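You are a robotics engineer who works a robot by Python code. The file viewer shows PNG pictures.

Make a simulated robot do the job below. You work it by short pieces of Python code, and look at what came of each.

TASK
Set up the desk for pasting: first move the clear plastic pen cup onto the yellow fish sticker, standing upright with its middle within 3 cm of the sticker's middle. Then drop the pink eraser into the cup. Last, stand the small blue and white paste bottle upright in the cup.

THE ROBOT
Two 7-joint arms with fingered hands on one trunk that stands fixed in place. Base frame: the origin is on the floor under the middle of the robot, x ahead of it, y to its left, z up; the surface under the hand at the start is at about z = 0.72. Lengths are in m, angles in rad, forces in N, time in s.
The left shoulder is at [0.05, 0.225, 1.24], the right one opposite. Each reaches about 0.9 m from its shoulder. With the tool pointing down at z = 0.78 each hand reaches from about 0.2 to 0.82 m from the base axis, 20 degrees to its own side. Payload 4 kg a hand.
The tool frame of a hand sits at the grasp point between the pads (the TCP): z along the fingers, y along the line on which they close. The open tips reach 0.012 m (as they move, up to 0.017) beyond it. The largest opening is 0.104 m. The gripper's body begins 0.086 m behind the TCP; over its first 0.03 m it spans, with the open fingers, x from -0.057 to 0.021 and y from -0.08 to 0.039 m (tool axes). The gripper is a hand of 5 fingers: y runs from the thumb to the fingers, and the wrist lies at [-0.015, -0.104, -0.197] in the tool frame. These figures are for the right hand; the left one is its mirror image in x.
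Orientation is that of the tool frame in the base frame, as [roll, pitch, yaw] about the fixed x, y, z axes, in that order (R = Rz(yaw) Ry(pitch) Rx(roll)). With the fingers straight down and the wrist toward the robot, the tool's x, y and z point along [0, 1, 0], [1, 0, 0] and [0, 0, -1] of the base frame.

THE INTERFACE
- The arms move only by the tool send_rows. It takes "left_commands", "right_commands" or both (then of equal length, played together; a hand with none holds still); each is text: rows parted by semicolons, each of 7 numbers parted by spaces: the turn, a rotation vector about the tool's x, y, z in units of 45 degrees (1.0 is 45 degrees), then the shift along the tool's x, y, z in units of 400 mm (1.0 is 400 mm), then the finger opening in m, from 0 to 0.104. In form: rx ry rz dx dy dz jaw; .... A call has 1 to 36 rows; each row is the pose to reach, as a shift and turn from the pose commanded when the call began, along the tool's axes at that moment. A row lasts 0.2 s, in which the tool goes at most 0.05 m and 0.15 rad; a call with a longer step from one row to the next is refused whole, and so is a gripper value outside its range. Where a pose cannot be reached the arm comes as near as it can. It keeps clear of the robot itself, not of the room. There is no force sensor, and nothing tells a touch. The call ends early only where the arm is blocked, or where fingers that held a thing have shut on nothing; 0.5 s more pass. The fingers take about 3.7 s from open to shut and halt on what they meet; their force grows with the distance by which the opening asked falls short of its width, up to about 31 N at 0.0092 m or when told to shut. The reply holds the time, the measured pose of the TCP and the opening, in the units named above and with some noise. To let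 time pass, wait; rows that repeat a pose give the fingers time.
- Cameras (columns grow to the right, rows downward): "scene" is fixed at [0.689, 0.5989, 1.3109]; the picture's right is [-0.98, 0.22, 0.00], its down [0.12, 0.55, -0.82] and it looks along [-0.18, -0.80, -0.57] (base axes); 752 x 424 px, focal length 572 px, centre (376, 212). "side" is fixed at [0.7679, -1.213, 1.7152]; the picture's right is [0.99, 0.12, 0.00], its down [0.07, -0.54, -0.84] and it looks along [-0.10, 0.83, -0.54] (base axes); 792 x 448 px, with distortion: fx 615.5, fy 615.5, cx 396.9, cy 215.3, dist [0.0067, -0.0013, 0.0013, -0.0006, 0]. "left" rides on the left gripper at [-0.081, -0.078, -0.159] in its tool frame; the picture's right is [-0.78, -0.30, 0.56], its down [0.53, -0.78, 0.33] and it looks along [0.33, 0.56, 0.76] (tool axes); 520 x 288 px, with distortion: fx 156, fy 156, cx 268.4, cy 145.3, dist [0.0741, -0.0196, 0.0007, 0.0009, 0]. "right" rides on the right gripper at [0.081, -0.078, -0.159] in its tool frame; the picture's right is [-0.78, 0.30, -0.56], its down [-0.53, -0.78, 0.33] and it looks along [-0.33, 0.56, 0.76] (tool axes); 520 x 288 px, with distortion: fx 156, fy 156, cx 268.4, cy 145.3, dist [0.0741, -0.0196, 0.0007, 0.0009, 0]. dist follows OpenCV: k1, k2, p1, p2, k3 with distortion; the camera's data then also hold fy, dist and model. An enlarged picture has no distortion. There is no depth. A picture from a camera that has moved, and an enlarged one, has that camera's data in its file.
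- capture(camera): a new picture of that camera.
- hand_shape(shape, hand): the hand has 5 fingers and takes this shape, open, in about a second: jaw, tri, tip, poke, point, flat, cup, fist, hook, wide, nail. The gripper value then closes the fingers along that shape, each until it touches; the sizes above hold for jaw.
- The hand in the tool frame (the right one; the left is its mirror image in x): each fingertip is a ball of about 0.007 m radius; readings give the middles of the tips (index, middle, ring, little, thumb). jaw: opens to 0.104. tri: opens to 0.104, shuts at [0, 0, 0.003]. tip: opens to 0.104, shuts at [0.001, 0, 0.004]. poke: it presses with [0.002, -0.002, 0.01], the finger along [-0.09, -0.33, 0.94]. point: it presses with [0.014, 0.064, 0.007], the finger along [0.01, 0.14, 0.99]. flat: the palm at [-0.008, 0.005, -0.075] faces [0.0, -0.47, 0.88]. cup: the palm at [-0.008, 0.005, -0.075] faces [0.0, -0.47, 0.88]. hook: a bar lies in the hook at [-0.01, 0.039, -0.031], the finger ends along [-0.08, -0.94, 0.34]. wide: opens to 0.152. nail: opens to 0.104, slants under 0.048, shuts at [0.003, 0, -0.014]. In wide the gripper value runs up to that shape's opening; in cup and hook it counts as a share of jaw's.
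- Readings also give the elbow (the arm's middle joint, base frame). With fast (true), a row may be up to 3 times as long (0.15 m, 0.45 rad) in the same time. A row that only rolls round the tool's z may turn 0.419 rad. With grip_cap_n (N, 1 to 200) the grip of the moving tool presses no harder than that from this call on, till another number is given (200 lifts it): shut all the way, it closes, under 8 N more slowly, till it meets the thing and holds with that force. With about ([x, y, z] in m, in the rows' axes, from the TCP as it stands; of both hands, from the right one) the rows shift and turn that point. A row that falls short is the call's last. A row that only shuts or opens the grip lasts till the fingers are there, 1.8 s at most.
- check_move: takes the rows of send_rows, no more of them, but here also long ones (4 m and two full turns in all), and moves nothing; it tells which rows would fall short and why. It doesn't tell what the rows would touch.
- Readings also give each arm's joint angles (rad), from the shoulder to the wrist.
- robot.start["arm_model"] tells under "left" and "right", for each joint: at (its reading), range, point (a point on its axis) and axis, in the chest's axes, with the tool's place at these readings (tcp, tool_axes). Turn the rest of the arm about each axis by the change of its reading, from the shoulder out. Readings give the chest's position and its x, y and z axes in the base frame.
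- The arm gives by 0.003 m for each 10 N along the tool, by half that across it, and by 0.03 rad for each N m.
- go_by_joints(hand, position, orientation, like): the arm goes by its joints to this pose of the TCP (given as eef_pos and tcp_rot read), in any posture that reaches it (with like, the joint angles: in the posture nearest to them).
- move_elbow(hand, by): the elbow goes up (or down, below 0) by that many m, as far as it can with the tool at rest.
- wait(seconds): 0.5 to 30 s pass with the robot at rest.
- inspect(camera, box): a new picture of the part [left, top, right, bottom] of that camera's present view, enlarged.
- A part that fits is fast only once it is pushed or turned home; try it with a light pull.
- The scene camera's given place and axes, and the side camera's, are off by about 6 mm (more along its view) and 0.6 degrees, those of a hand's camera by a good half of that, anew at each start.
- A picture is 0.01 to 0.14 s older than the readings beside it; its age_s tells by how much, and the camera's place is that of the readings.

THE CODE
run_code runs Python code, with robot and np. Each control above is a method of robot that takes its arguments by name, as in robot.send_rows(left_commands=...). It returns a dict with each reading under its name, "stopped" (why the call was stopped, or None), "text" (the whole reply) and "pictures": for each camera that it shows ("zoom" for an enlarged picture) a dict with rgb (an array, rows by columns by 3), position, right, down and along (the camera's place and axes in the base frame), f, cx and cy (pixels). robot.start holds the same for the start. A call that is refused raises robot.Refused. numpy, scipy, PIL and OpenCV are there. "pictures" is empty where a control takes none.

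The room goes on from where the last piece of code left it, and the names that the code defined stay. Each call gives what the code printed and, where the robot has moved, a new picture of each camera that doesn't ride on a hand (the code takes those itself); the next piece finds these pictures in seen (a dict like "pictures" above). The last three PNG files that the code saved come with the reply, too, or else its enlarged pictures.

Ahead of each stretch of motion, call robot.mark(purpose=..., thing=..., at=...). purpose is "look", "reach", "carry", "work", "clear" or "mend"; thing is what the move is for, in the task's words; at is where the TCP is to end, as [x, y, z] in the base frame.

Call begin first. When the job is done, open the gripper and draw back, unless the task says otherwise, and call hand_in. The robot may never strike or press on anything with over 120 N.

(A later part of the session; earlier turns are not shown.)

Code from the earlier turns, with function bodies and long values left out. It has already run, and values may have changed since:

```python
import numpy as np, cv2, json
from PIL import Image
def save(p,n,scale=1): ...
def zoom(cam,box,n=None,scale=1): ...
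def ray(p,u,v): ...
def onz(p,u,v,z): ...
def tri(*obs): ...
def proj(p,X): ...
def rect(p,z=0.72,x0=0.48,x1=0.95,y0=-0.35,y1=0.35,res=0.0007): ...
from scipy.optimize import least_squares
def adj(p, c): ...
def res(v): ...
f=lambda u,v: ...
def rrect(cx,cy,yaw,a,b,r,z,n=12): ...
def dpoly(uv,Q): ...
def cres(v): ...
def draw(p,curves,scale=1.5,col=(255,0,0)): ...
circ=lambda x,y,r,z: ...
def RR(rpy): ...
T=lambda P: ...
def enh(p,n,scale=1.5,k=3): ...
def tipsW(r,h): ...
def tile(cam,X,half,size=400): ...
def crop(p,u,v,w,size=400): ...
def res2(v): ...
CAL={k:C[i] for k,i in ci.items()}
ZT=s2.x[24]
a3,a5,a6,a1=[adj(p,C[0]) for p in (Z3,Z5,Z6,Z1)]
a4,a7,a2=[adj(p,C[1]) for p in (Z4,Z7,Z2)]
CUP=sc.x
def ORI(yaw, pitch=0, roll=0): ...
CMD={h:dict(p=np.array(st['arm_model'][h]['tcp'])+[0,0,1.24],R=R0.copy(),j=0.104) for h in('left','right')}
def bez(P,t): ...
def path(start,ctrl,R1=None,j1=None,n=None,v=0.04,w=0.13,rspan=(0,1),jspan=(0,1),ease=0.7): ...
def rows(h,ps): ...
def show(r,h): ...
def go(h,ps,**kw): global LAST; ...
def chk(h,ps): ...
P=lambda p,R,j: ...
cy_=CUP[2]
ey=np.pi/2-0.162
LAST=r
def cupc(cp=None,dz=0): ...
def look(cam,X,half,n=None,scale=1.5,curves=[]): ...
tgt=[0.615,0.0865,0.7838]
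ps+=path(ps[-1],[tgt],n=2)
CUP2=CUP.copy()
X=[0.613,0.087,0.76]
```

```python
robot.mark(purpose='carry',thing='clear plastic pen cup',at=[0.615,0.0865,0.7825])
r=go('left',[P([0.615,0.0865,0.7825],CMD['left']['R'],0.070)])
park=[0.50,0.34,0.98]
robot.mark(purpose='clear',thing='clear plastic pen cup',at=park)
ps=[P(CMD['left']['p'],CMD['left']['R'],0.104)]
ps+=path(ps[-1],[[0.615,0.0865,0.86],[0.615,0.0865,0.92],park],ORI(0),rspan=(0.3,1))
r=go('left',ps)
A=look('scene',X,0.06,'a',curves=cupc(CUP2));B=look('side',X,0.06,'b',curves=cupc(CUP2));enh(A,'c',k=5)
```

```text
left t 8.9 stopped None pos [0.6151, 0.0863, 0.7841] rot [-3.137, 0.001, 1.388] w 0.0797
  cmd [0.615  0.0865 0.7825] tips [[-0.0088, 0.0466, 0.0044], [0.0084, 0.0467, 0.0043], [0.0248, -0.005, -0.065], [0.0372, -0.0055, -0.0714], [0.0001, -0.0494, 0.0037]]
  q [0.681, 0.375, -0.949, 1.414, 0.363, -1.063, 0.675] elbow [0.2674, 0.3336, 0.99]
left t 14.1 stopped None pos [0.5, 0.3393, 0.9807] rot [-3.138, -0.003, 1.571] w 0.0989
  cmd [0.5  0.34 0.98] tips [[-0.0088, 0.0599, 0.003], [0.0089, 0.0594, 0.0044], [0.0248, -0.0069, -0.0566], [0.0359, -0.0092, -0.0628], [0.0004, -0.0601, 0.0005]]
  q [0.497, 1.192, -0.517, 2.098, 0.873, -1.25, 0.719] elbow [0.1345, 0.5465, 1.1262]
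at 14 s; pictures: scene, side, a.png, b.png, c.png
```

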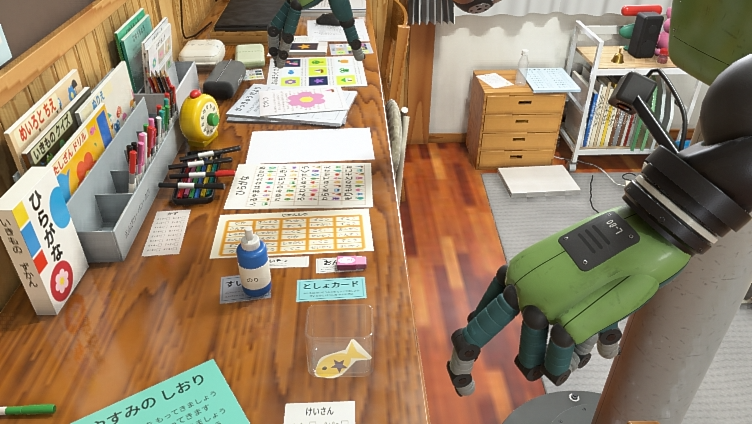

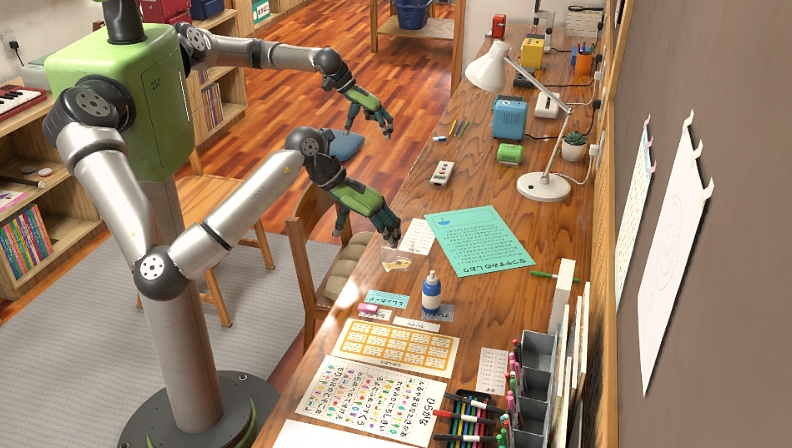

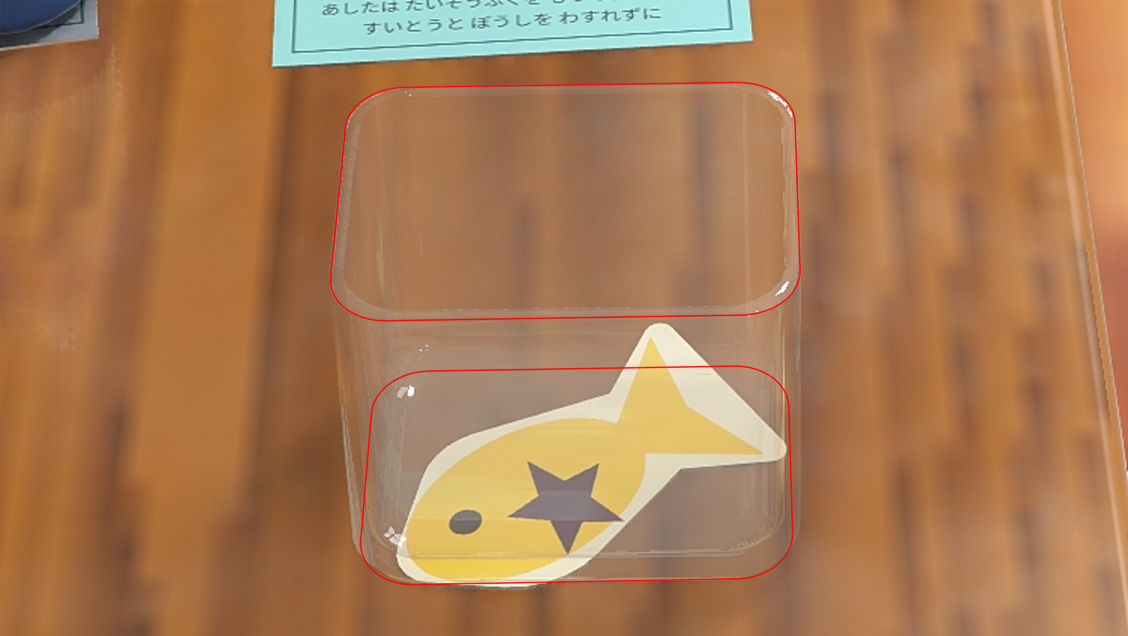

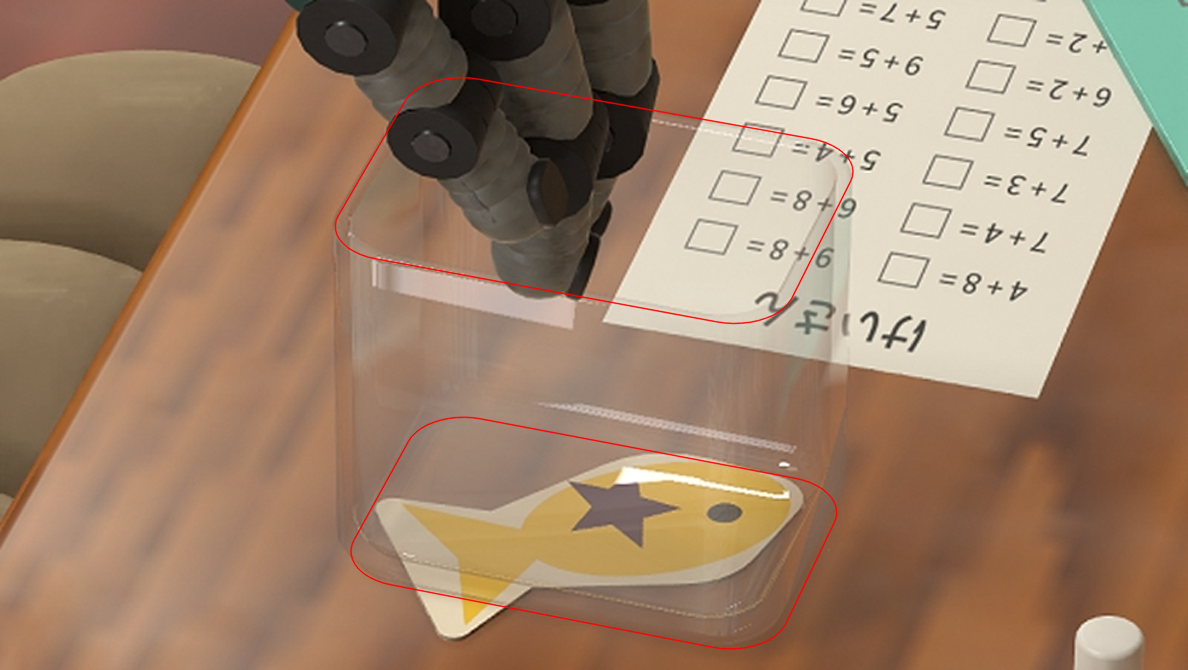

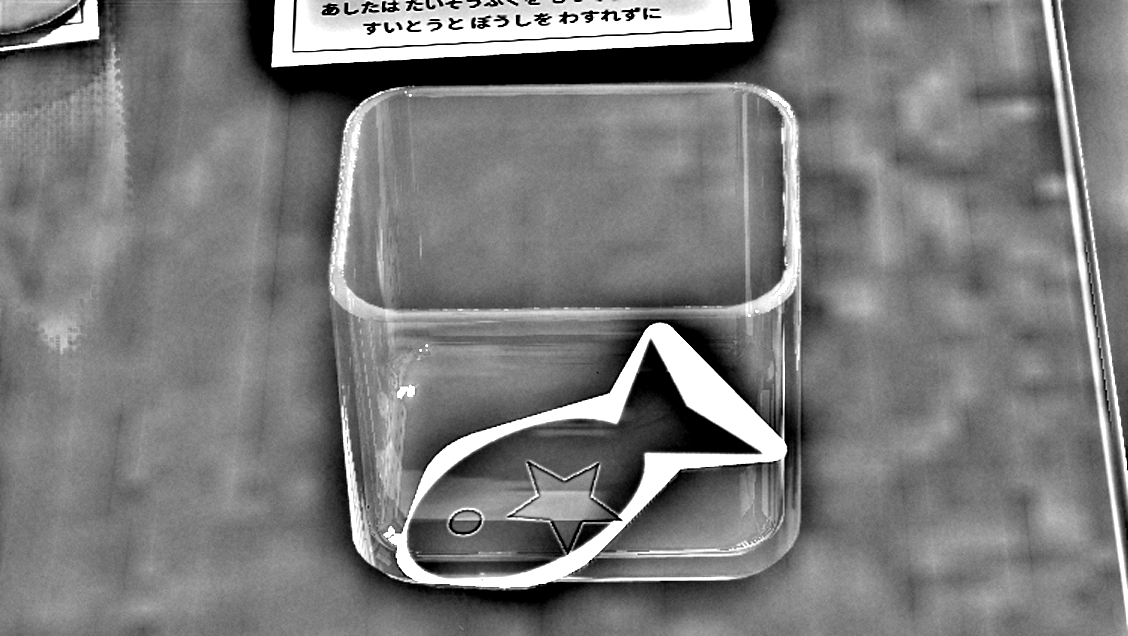

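```python
ER=np.array([0.5632,-0.1031]);eyaw=-0.162
g=np.array([0.5647,-0.1033])
robot.mark(purpose='reach',thing='pink eraser',at=[g[0],g[1],0.733])
r=robot.hand_shape(shape='tri',hand='right')
r=go('right',path(CMD['right'],[[g[0],g[1],0.90],[g[0],g[1],0.757]],ORI(ey),0.040,jspan=(0,0.8)))
def erc(c=ER,yaw=eyaw,z=None):
    z=ZT if z is None else z
    return [rrect(c[0],c[1],yaw,0.048,0.022,0.001,z),rrect(c[0],c[1],yaw,0.048,0.022,0.001,z+0.0115)]
def balls(p,r,h):
    out=[]
    for X in tipsW(r,h)[[0,1,4]]:
        d=X-p['position'];d/=np.linalg.norm(d);a=np.cross(d,p['down']);a/=np.linalg.norm(a);b=np.cross(d,a)
        out.append(np.array([X+0.007*(np.cos(t)*a+np.sin(t)*b) for t in np.linspace(0,2*np.pi,32)]))
    return out
def views(X,half,curves,h='right',r=None):
    r=LAST if r is None else r;out=[]
    for cam,n,sc_ in (('scene','a',1.5),('side','b',1.5),(h,'c',2)):
        p=look(cam,X,half);Image.fromarray(draw(p,curves+balls(p,r,h),sc_)).save(n+'.png');out.append(p)
    return out
A,B,D=views([g[0],g[1],0.745],0.05,erc())
```

```text
right t 18.5 stopped None pos [0.5655, -0.1031, 0.7569] rot [3.141, 0.001, 2.979] w 0.04
  cmd [ 0.5647 -0.1033  0.757 ] tips [[0.0081, 0.0269, 0.0039], [-0.0089, 0.0269, 0.0037], [-0.0236, -0.0067, -0.055], [-0.0362, -0.0084, -0.0611], [-0.0002, -0.0278, 0.0029]]
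  q [0.71, 0.435, -0.881, 1.185, 1.347, -1.094, -1.059] elbow [0.2734, -0.3572, 1.0022]
at 19 s; pictures: scene, side, a.png, b.png, c.png
```

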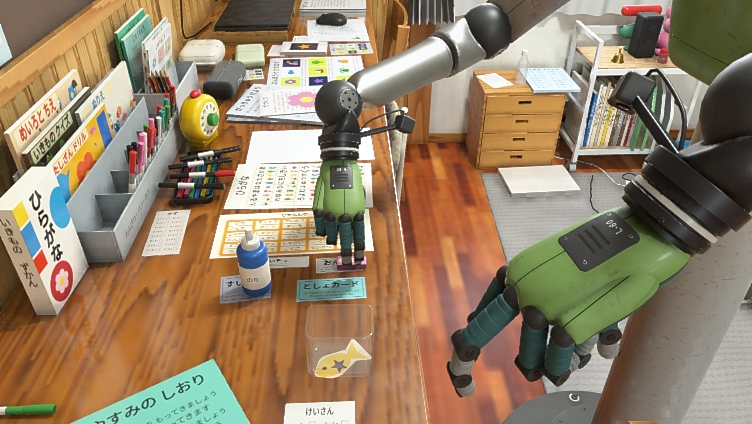

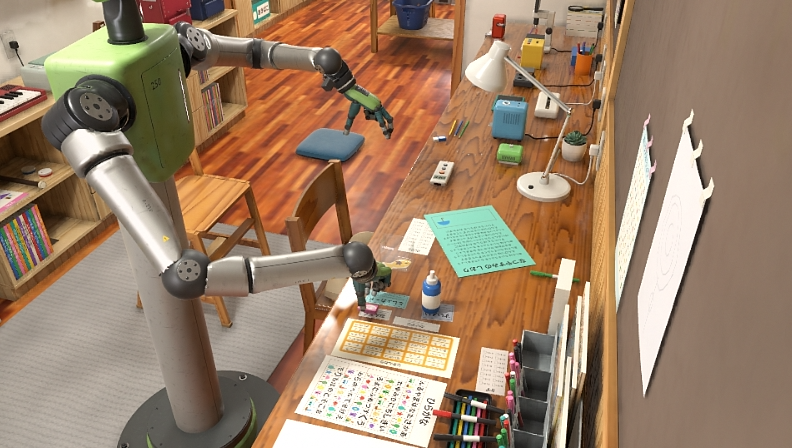

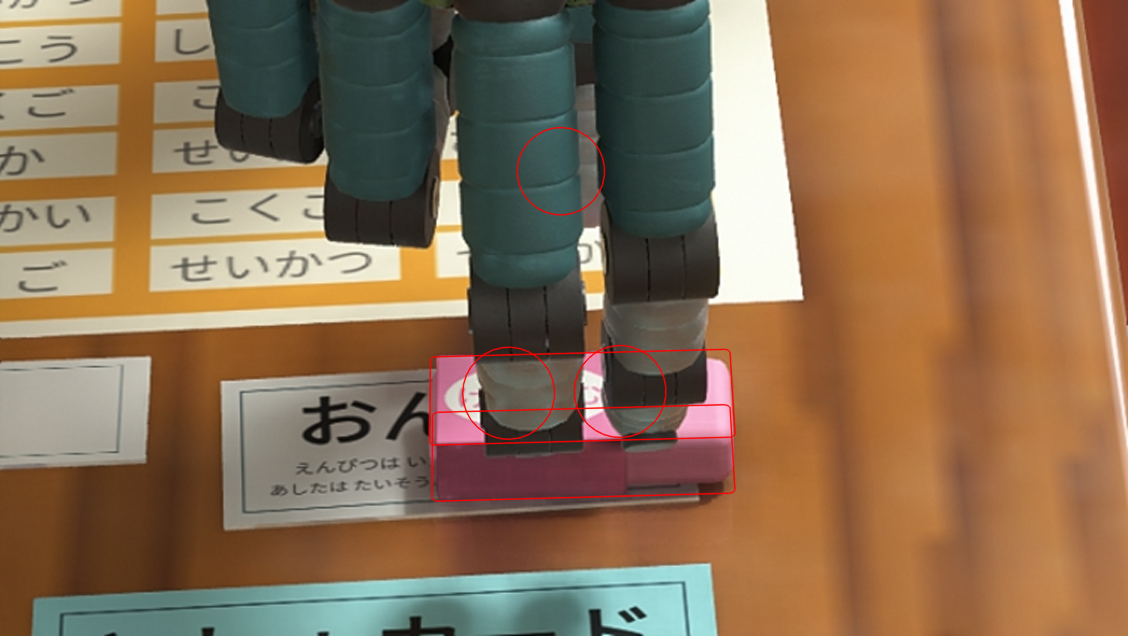

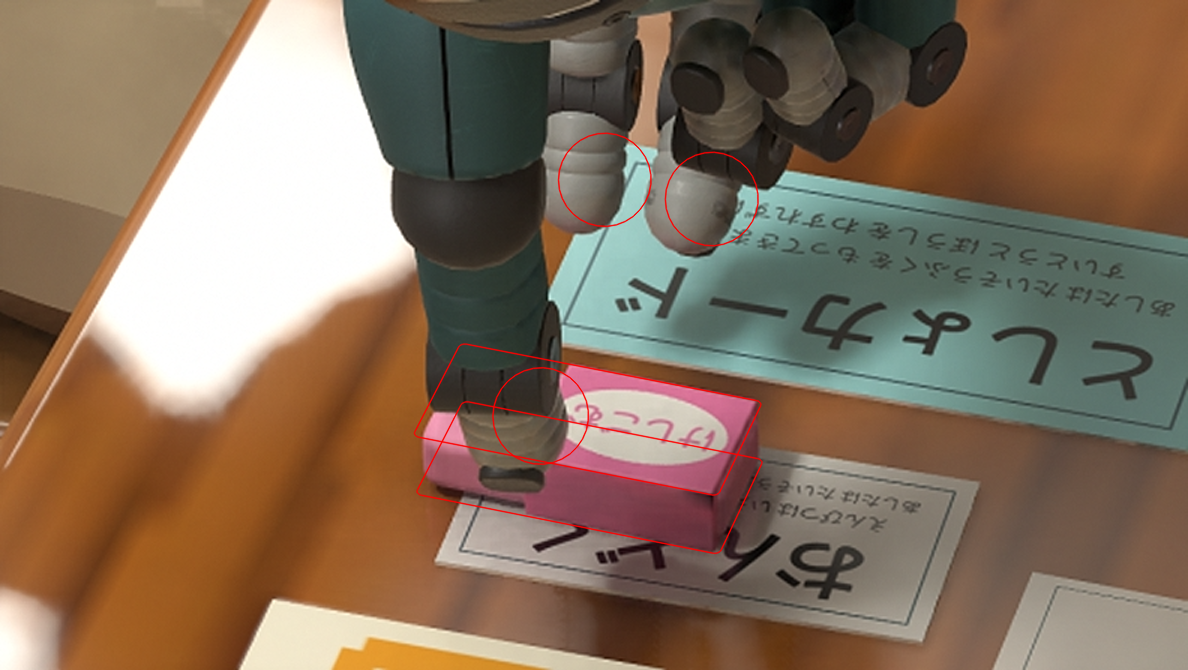

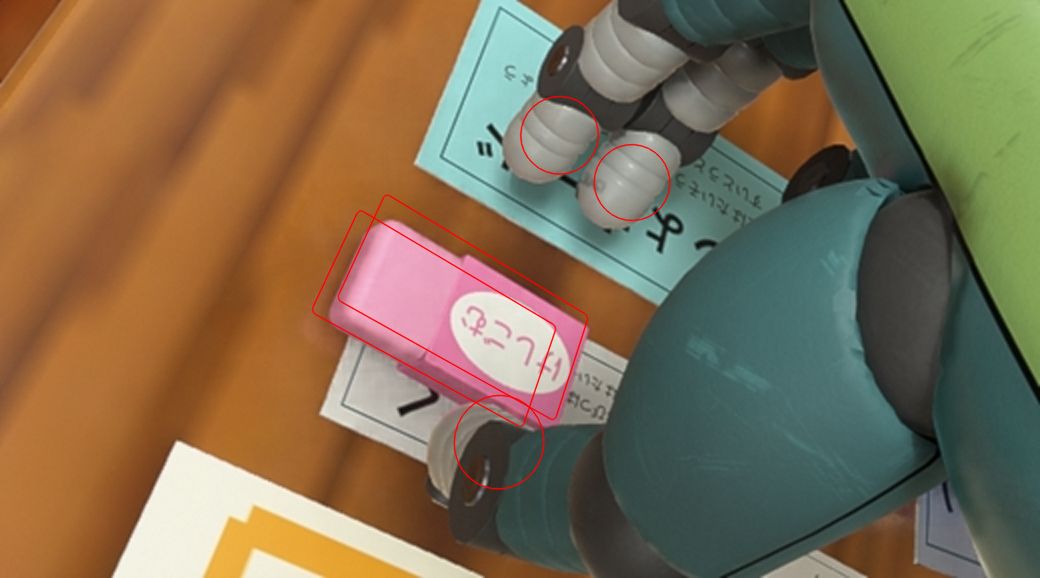

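```python
K3=[tri((a6,*f(720,191)),(a7,*f(261,461)))[0],tri((a6,*f(928,96)),(a7,*f(62,512)))[0],tri((a6,*f(769,548)),(a7,*f(375,188)))[0],np.array([0.5586,-0.0912,0.7298]),np.array([0.5877,-0.096,0.7299])]
K2=np.array([(320,413),(177,441),(415,162),(465,255),(591,324)])/2
sp=least_squares(lambda c:np.r_[((proj(adj(D,c),np.array(K3))-K2)/0.8).ravel(),c[:3]/0.008,c[3:]/0.004],np.zeros(6))
D2=adj(D,sp.x);print(sp.x,sp.cost,D2['position']-D['position'])
print('index',tri((B,*f(583,191)),(D2,538/2,148/2)))
print('middle',tri((B,*f(691,208)),(D2,613/2,193/2)))
print('thumb',tri((B,*f(514,416)),(D2,471/2,451/2)))
print(tipsW(LAST,'right'))
```

```text
[-0.0003 -0.0015  0.007  -0.0002 -0.0024  0.0007] 3.6551839610263674 [-0.0008  0.0023  0.0002]
index (array([ 0.5585, -0.0757,  0.7506]), [0.00020699417898555669, 0.00020699417898546106])
middle (array([ 0.5754, -0.0782,  0.751 ]), [0.00020295879255957227, 0.0002029587925596285])
thumb (array([ 0.5567, -0.1302,  0.7526]), [0.0006762787121285291, 0.0006762787121285357])
[[ 0.5619 -0.0752  0.753 ]
 [ 0.5786 -0.078   0.7532]
 [ 0.5876 -0.1136  0.8119]
 [ 0.5998 -0.1173  0.818 ]
 [ 0.5612 -0.1306  0.754 ]]
at 19 s; pictures: none, as the robot has not moved
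```

```python
tg=[0.568,-0.1035,0.7322]
robot.mark(purpose='reach',thing='pink eraser',at=tg)
ps=path(CMD['right'],[[0.568,-0.1035,0.75],tg],j1=0.034,n=4)
ps+=[P(tg,ps[-1]['R'],0.012)]
r=go('right',ps,grip_cap_n=6)
A,B,D=views([g[0],g[1],0.735],0.045,erc())
```

```text
right t 20.9 stopped None pos [0.5679, -0.1034, 0.7329] rot [3.14, -0.001, 2.978] w 0.0196
  cmd [ 0.568  -0.1035  0.7322] tips [[0.0083, 0.0168, 0.0032], [-0.0088, 0.0161, 0.0039], [-0.0242, -0.0072, -0.0619], [-0.0365, -0.0067, -0.0681], [0.0002, -0.0173, 0.0033]]
  q [0.702, 0.396, -0.88, 1.093, 1.353, -1.065, -1.129] elbow [0.2705, -0.3487, 0.9976]
at 21 s; pictures: scene, side, a.png, b.png, c.png
```

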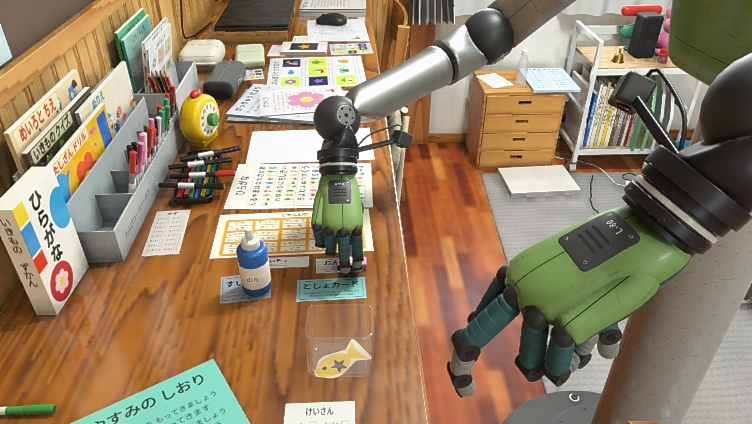

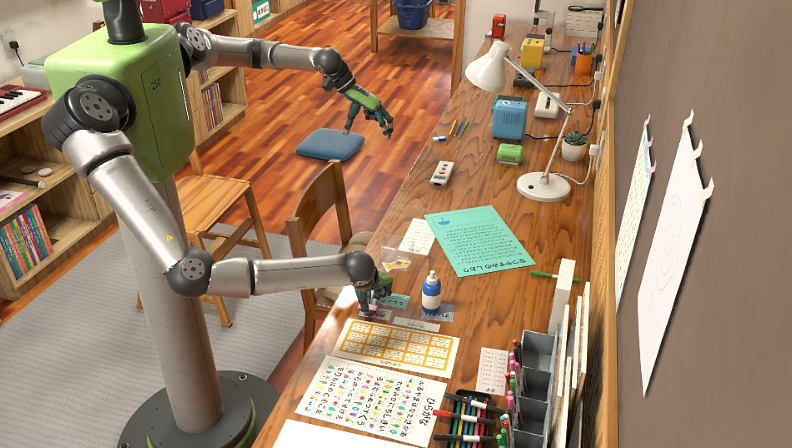

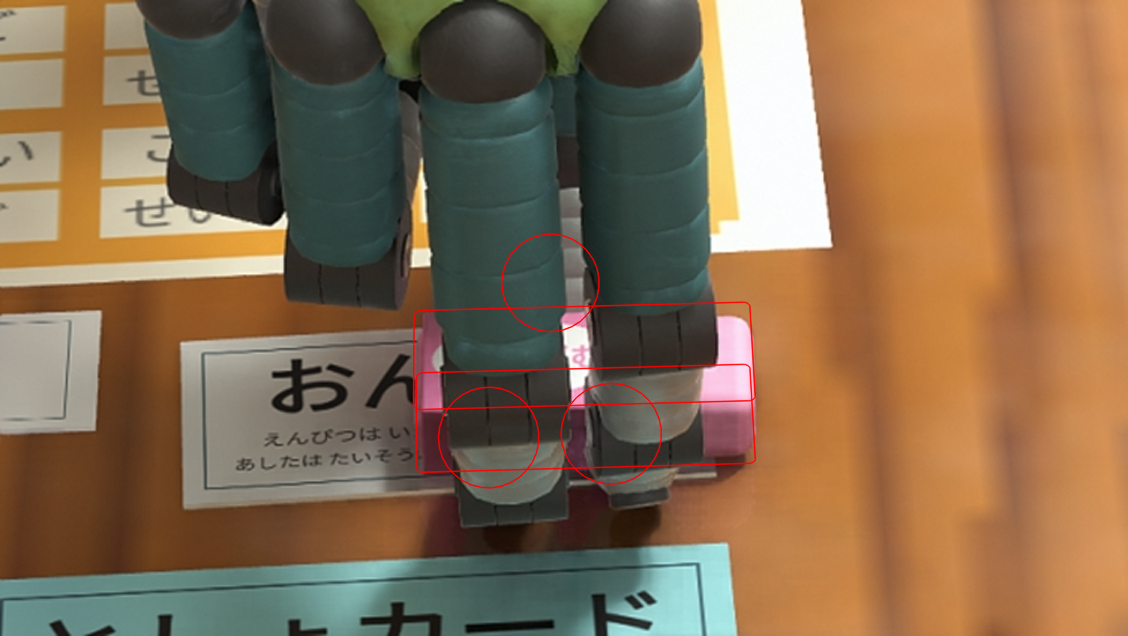

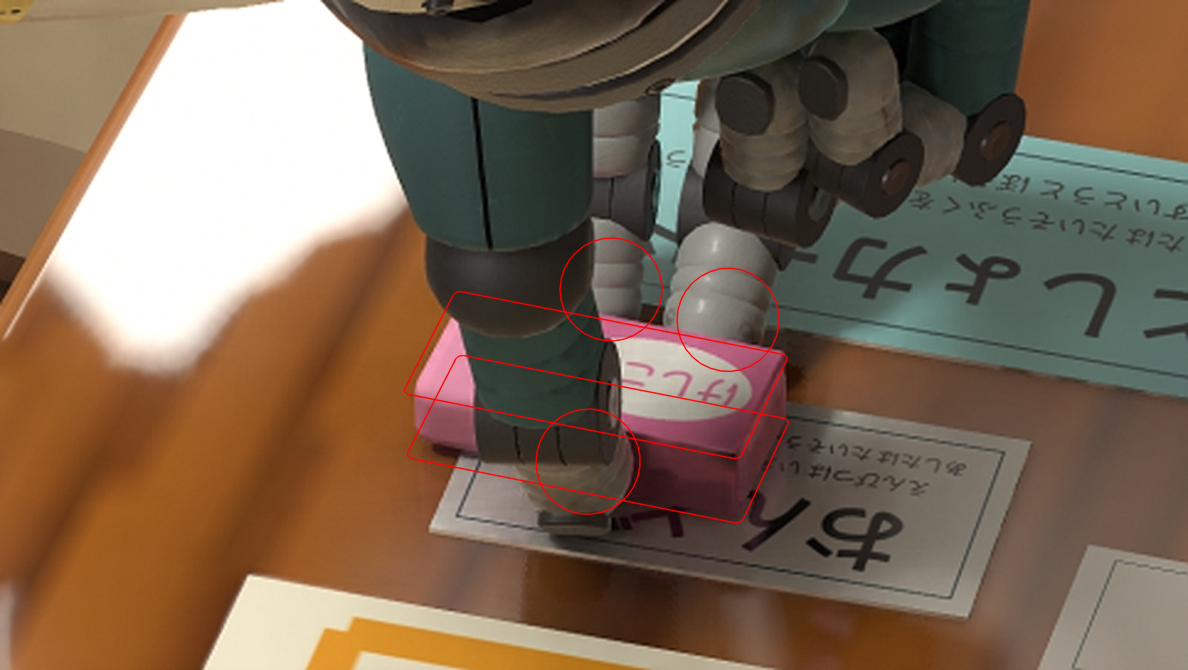

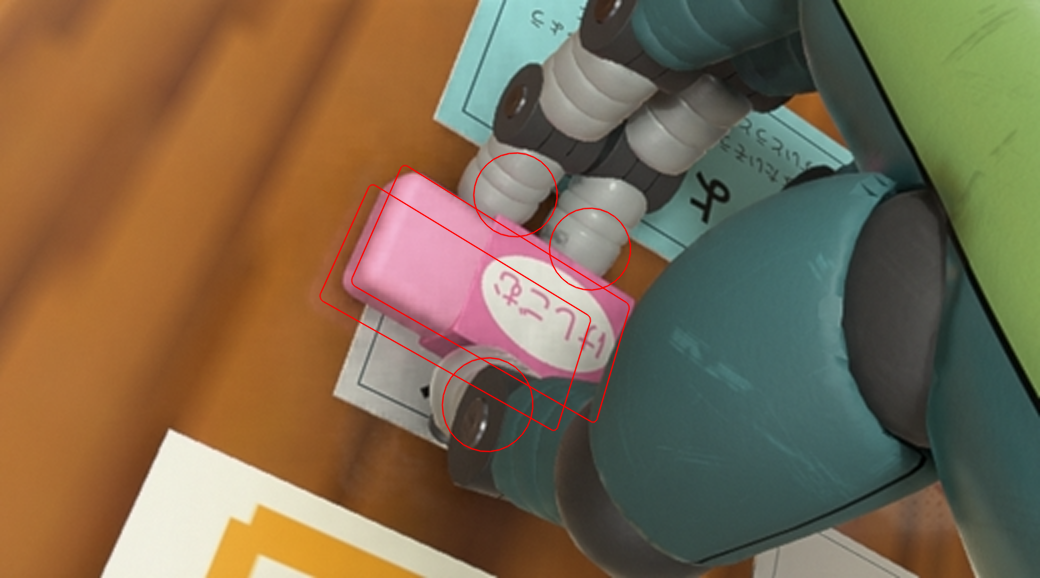

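```python
u_=np.array([np.cos(cy_),np.sin(cy_),0]);v_=np.array([-np.sin(cy_),np.cos(cy_),0]);cc=np.array([0.612,0.087,0])
tg=[0.5895,0.088,0.820]
robot.mark(purpose='carry',thing='pink eraser',at=[0.5895,0.088,0.809])
ps=path(CMD['right'],[[0.568,-0.1035,0.85],[0.575,-0.04,0.86],[0.5895,0.075,0.87],tg],ORI(cy_),rspan=(0.08,0.97),w=0.14,ease=0.5)
print(np.array([q['p'] for q in ps]))
r=go('right',ps)
ec=(cc-0.0235*u_)[:2]
A,B,D=views([0.595,0.088,0.805],0.05,erc(ec,cy_-np.pi/2,0.8055)+cupc(CUP2)[:1])
```

```text
[[ 0.568  -0.1033  0.7426]
 [ 0.5681 -0.1024  0.7558]
 [ 0.5684 -0.1001  0.7714]
 [ 0.5689 -0.0955  0.7886]
 [ 0.5698 -0.0874  0.8063]
 [ 0.5713 -0.0749  0.8226]
 [ 0.5732 -0.058   0.8358]
 [ 0.5756 -0.0383  0.8451]
 [ 0.578  -0.0173  0.8507]
 [ 0.5805  0.0039  0.8534]
 [ 0.5829  0.0245  0.8534]
 [ 0.5851  0.0437  0.851 ]
 [ 0.587   0.0607  0.8462]
 [ 0.5884  0.0745  0.8388]
 [ 0.5893  0.0838  0.8294]
 [ 0.5895  0.088   0.82  ]]
right t 24.1 stopped stopped in row 14 (right hand): the held thing left the tool; the commanded pose is now the measured one pos [0.5884, 0.0708, 0.8415] rot [-3.141, -0.003, 1.505] w 0.0154
  cmd [0.5895 0.088  0.82  ] tips [[0.0082, 0.0132, 0.003], [-0.0086, 0.0121, 0.0026], [-0.0244, -0.0065, -0.0565], [-0.0363, -0.0088, -0.0629], [-0.0002, -0.0116, 0.0018]]
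  q [0.702, -0.037, -0.932, 1.346, 0.002, -1.44, 0.986] elbow [0.283, -0.199, 0.9808]
time_s: 24.1
left_eef_pos: [0.5002, 0.339, 0.9807]
left_tcp_rot: [-3.138, -0.003, 1.571]
left_width: 0.0989
left_shape: tri
left_fingertips: [[-0.0088, 0.0599, 0.003], [0.0089, 0.0594, 0.0044], [0.0248, -0.0069, -0.0566], [0.0359, -0.0092, -0.0628], [0.0004, -0.0601, 0.0005]]
left_joint angles: [0.499, 1.19, -0.518, 2.098, 0.871, -1.251, 0.719]
left_elbow: [0.133, 0.546, 1.1263]
right_eef_pos: [0.5884, 0.0708, 0.8415]
right_tcp_rot: [-3.141, -0.003, 1.505]
right_width: 0.0154
right_shape: tri
right_fingertips: [[0.0082, 0.0132, 0.003], [-0.0086, 0.0121, 0.0026], [-0.0244, -0.0065, -0.0565], [-0.0363, -0.0088, -0.0629], [-0.0002, -0.0116, 0.0018]]
right_joint angles: [0.702, -0.037, -0.932, 1.346, 0.002, -1.44, 0.986]
right_elbow: [0.283, -0.199, 0.9808]
right joints allow a turn about the tool's z of: [0.524, -2.269]
chest position: [0.0009, -0.0004, 1.2411]
chest axes: [[1.0, -0.0001, -0.0001], [0.0001, 1.0, 0.0001], [0.0001, -0.0001, 1.0]]
stopped in row 14 (right hand): the held thing left the tool; the commanded pose is now the measured one
at 24 s; pictures: scene, side, a.png, b.png, c.png
```

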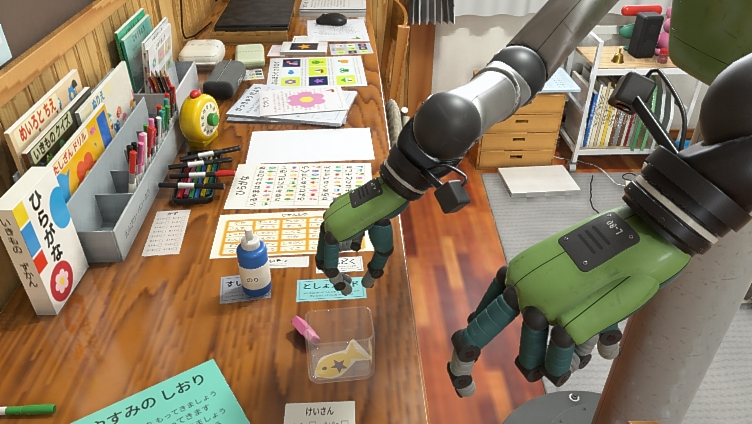

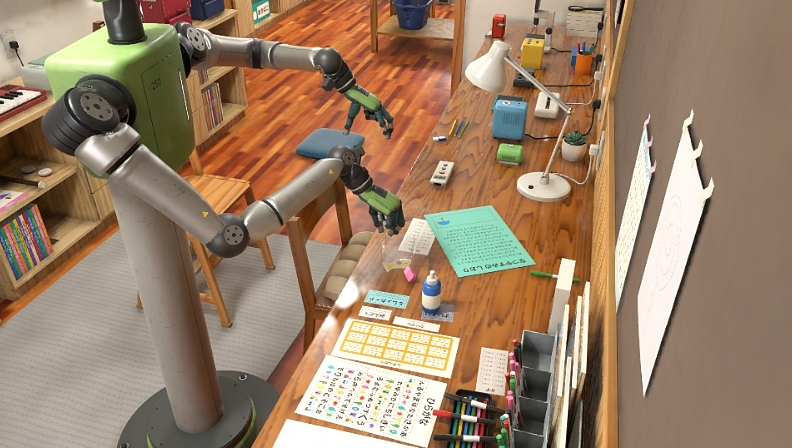

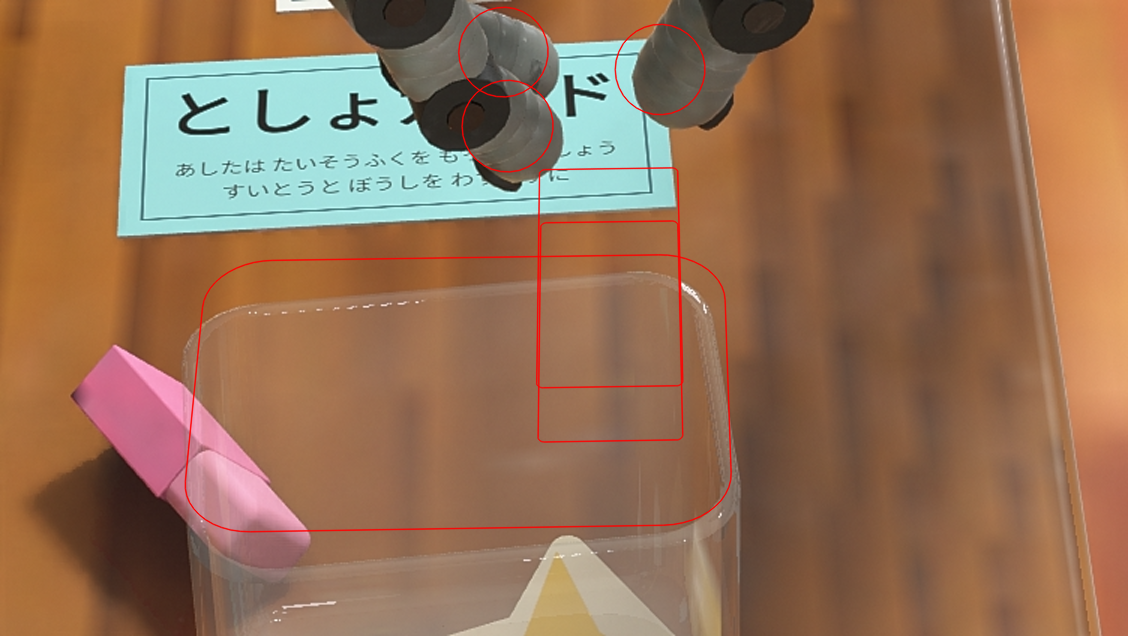

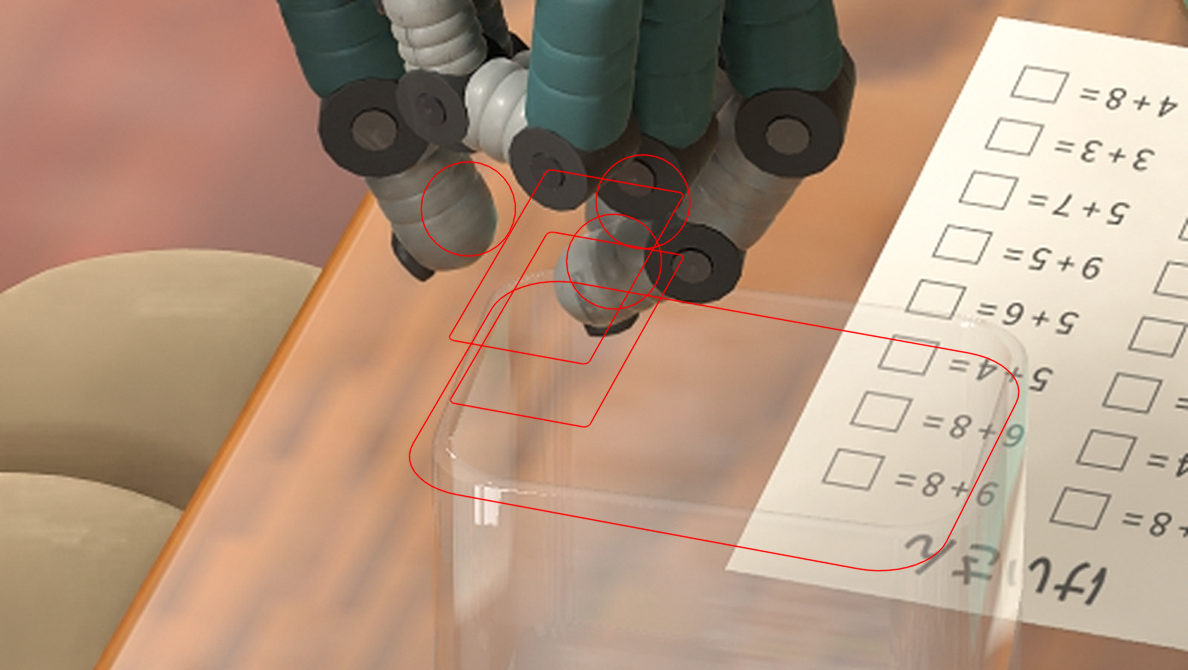

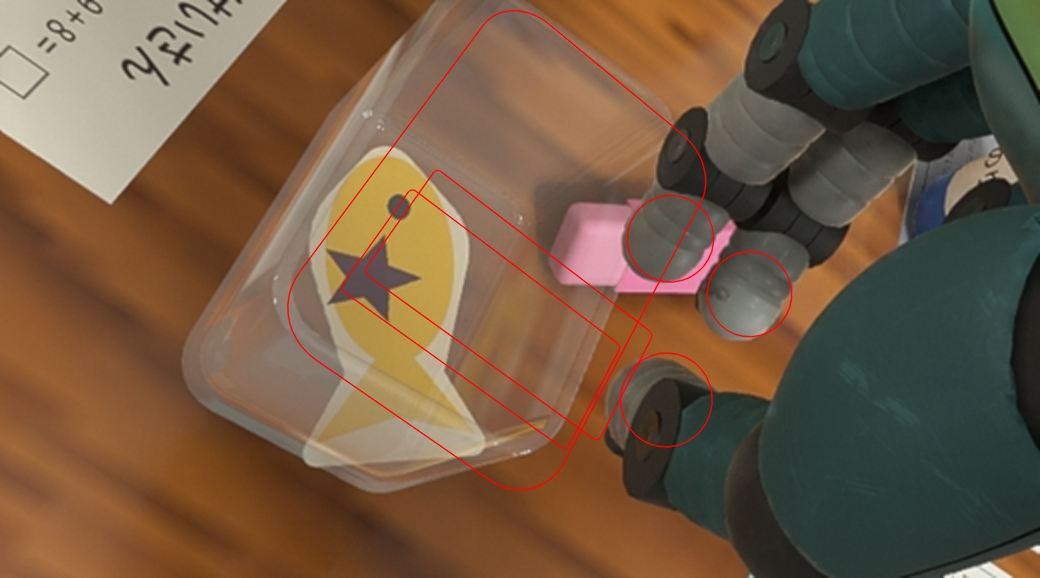

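```python
import time
CMD['right']=P(LAST['right_eef_pos'],RR(LAST['right_tcp_rot']),0.012)
time.sleep(2)
X=[0.65,0.04,0.74]
A=look('scene',X,0.10,'a');B=look('side',X,0.10,'b');D=look('right',X,0.12,'c',2)
```

```text
at 24 s; pictures: a.png, b.png, c.png
```

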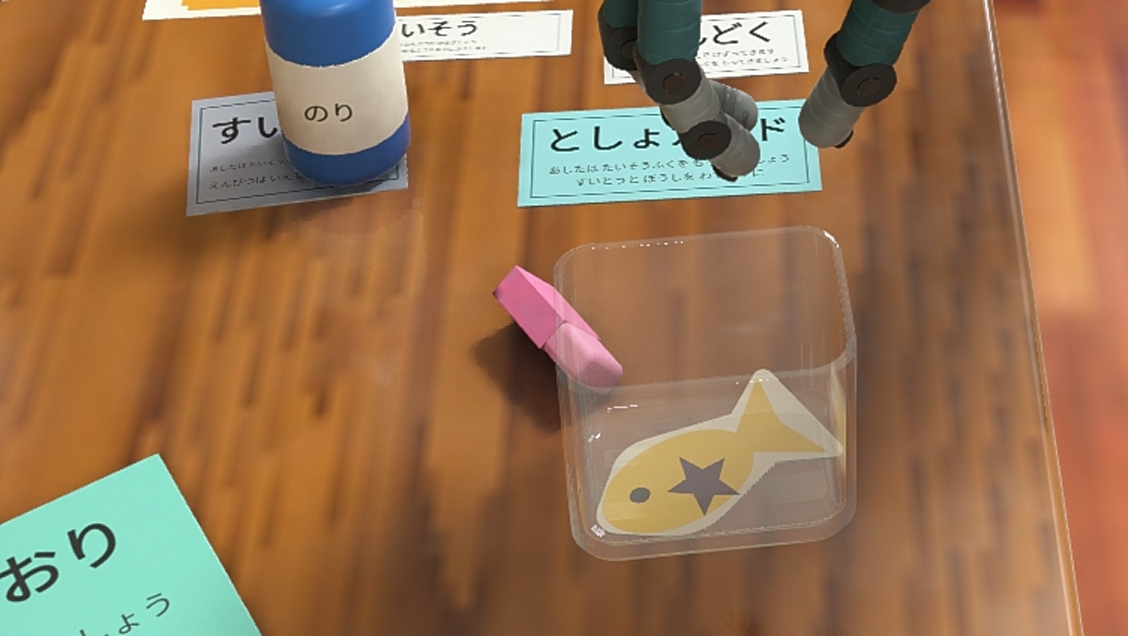

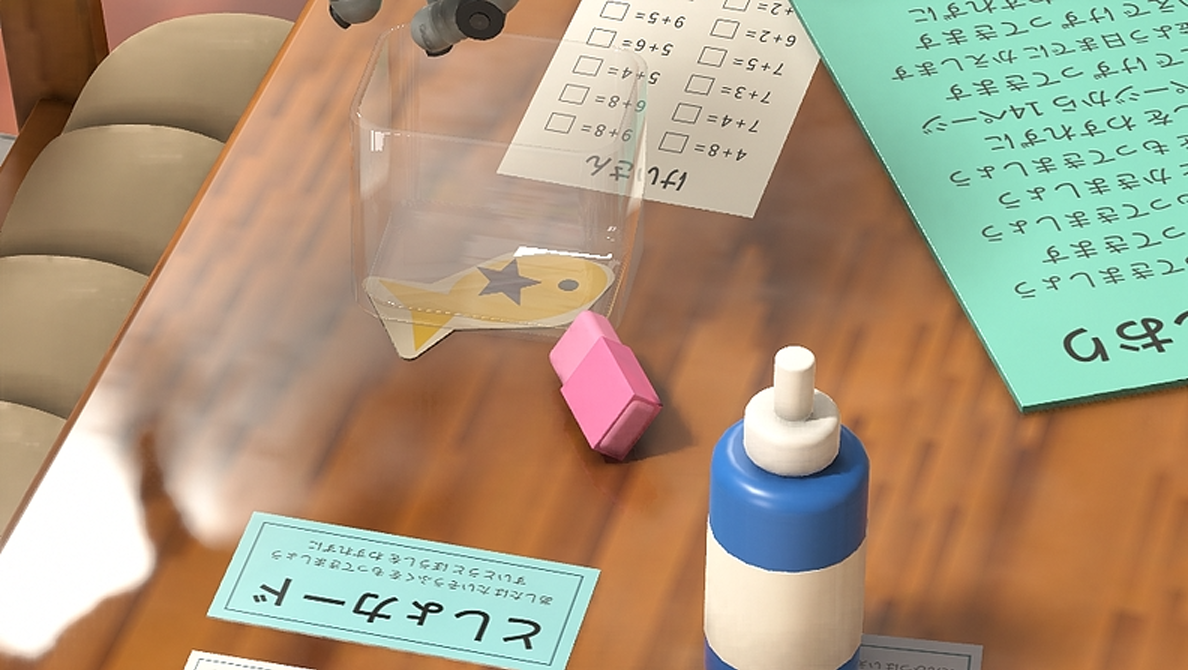

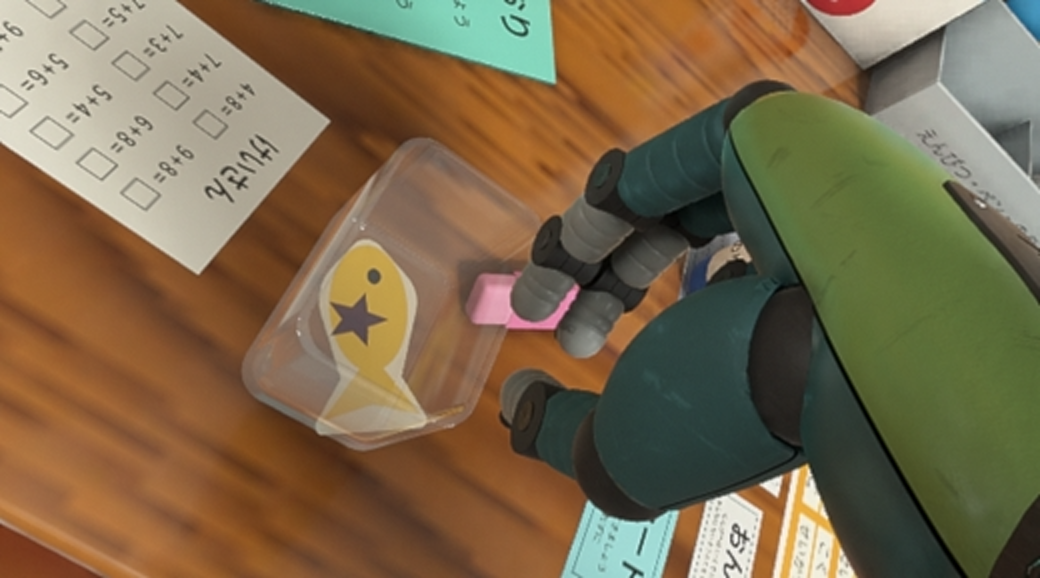

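```python
X=[0.648,0.035,0.73]
A=look('scene',X,0.04,'a');B=look('side',X,0.045,'b');D=look('left',X,0.06,'c',2)
print(robot.capture(camera='scene')['text'])
```

```text
taken
at 24 s; pictures: a.png, b.png, c.png
```

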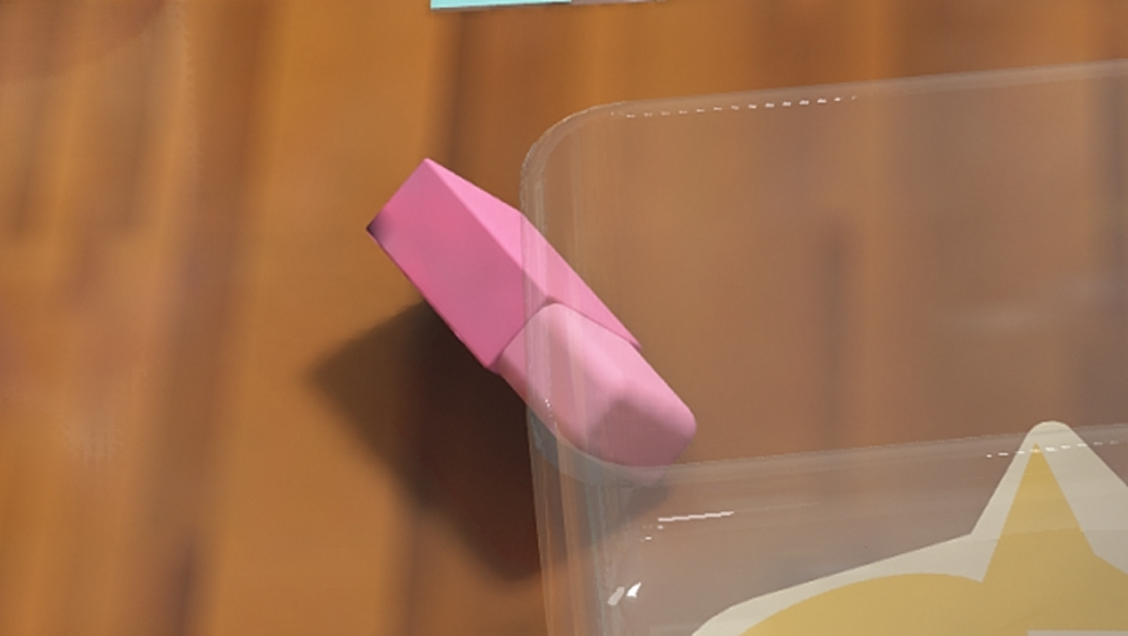

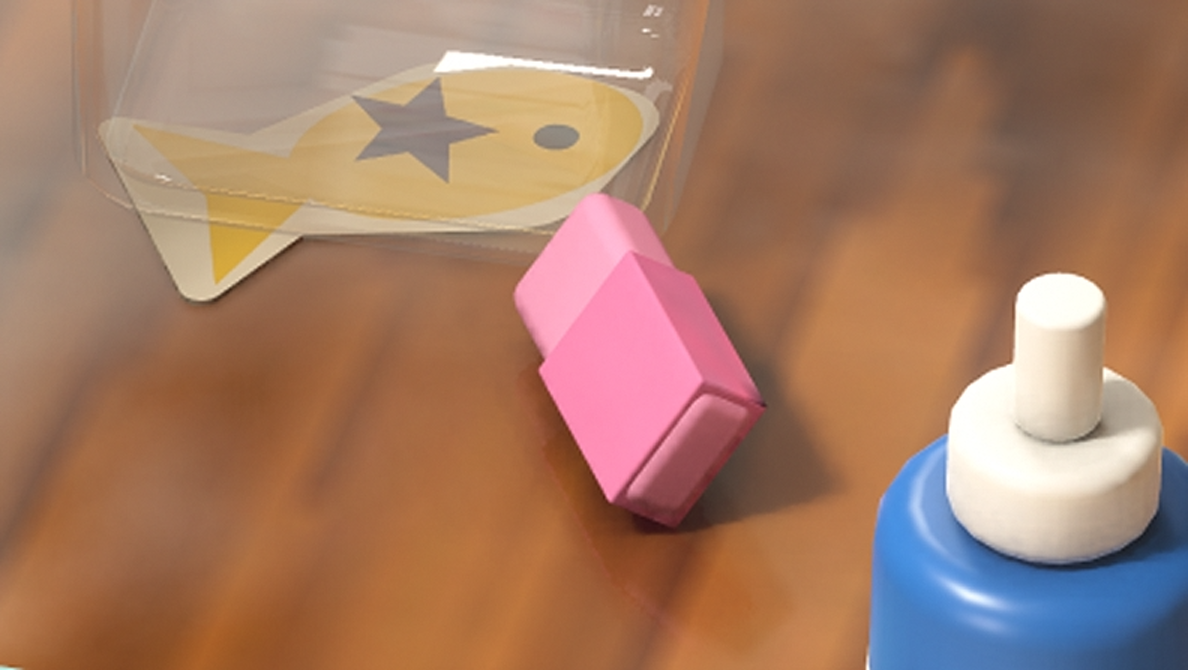

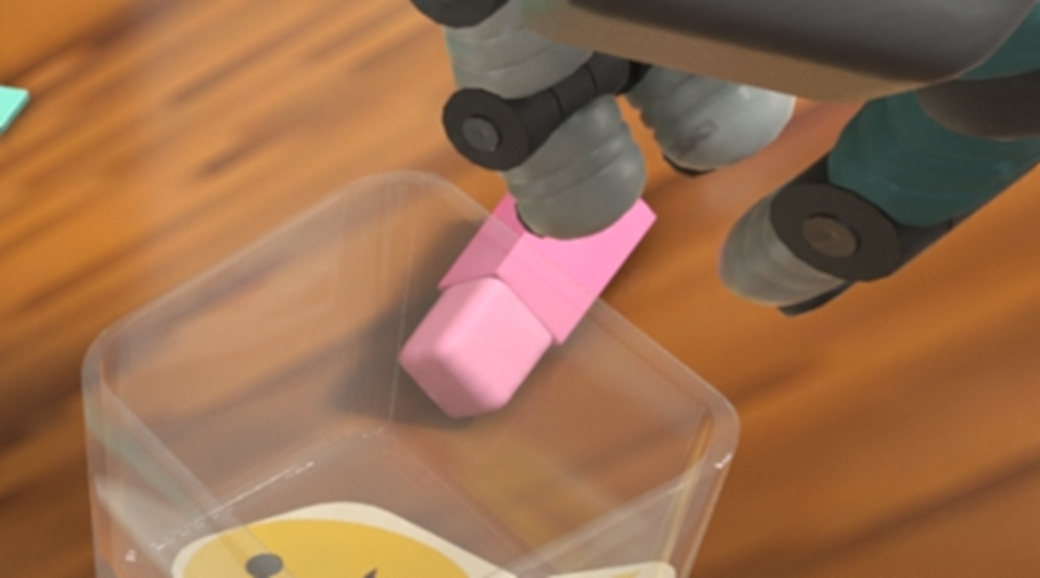

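```python
for a,b in (((428,158),(702,378)),((366,229),(766,404)),((551,296),(631,251)),((489,369),(693,278)),((641,346),(539,370)),((523,213),(611,502))):
    print(tri((A,*f(*a)),(B,*f(*b))))
robot.mark(purpose='mend',thing='pink eraser',at=list(CMD['right']['p']))
r=robot.wait(seconds=0.8);LAST=r;show(r,'right')
X=[0.648,0.035,0.73]
A=look('scene',X,0.05,'a');B=look('side',X,0.05,'b');D=look('left',X,0.06,'c',2)
```

```text
(array([0.663 , 0.0144, 0.7419]), [0.00025146235857634525, 0.00025146235857641036])
(array([0.6715, 0.0184, 0.7351]), [3.583685696518499e-05, 3.583685696527926e-05])
(array([0.6507, 0.041 , 0.7415]), [0.0004235544610208176, 0.00042355446102084035])
(array([0.659 , 0.045 , 0.7346]), [0.0002059095168446761, 0.00020590951684461268])
(array([0.6393, 0.0353, 0.7245]), [8.883524769884974e-05, 8.883524769875735e-05])
(array([0.6515, 0.0088, 0.7242]), [0.0003683619166550228, 0.00036836191665498704])
right t 24.9 stopped None pos [0.5883, 0.0708, 0.8415] rot [-3.141, -0.003, 1.505] w 0.0112
  cmd [0.5884 0.0708 0.8415] tips [[0.0087, 0.0134, 0.0041], [-0.0097, 0.0126, 0.0044], [-0.0244, -0.0065, -0.0565], [-0.0363, -0.0088, -0.0629], [-0.0001, -0.0137, 0.0022]]
  q [0.7, -0.037, -0.93, 1.346, 0.002, -1.44, 0.984] elbow [0.283, -0.199, 0.9808]
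at 25 s; pictures: scene, side, a.png, b.png, c.png
```

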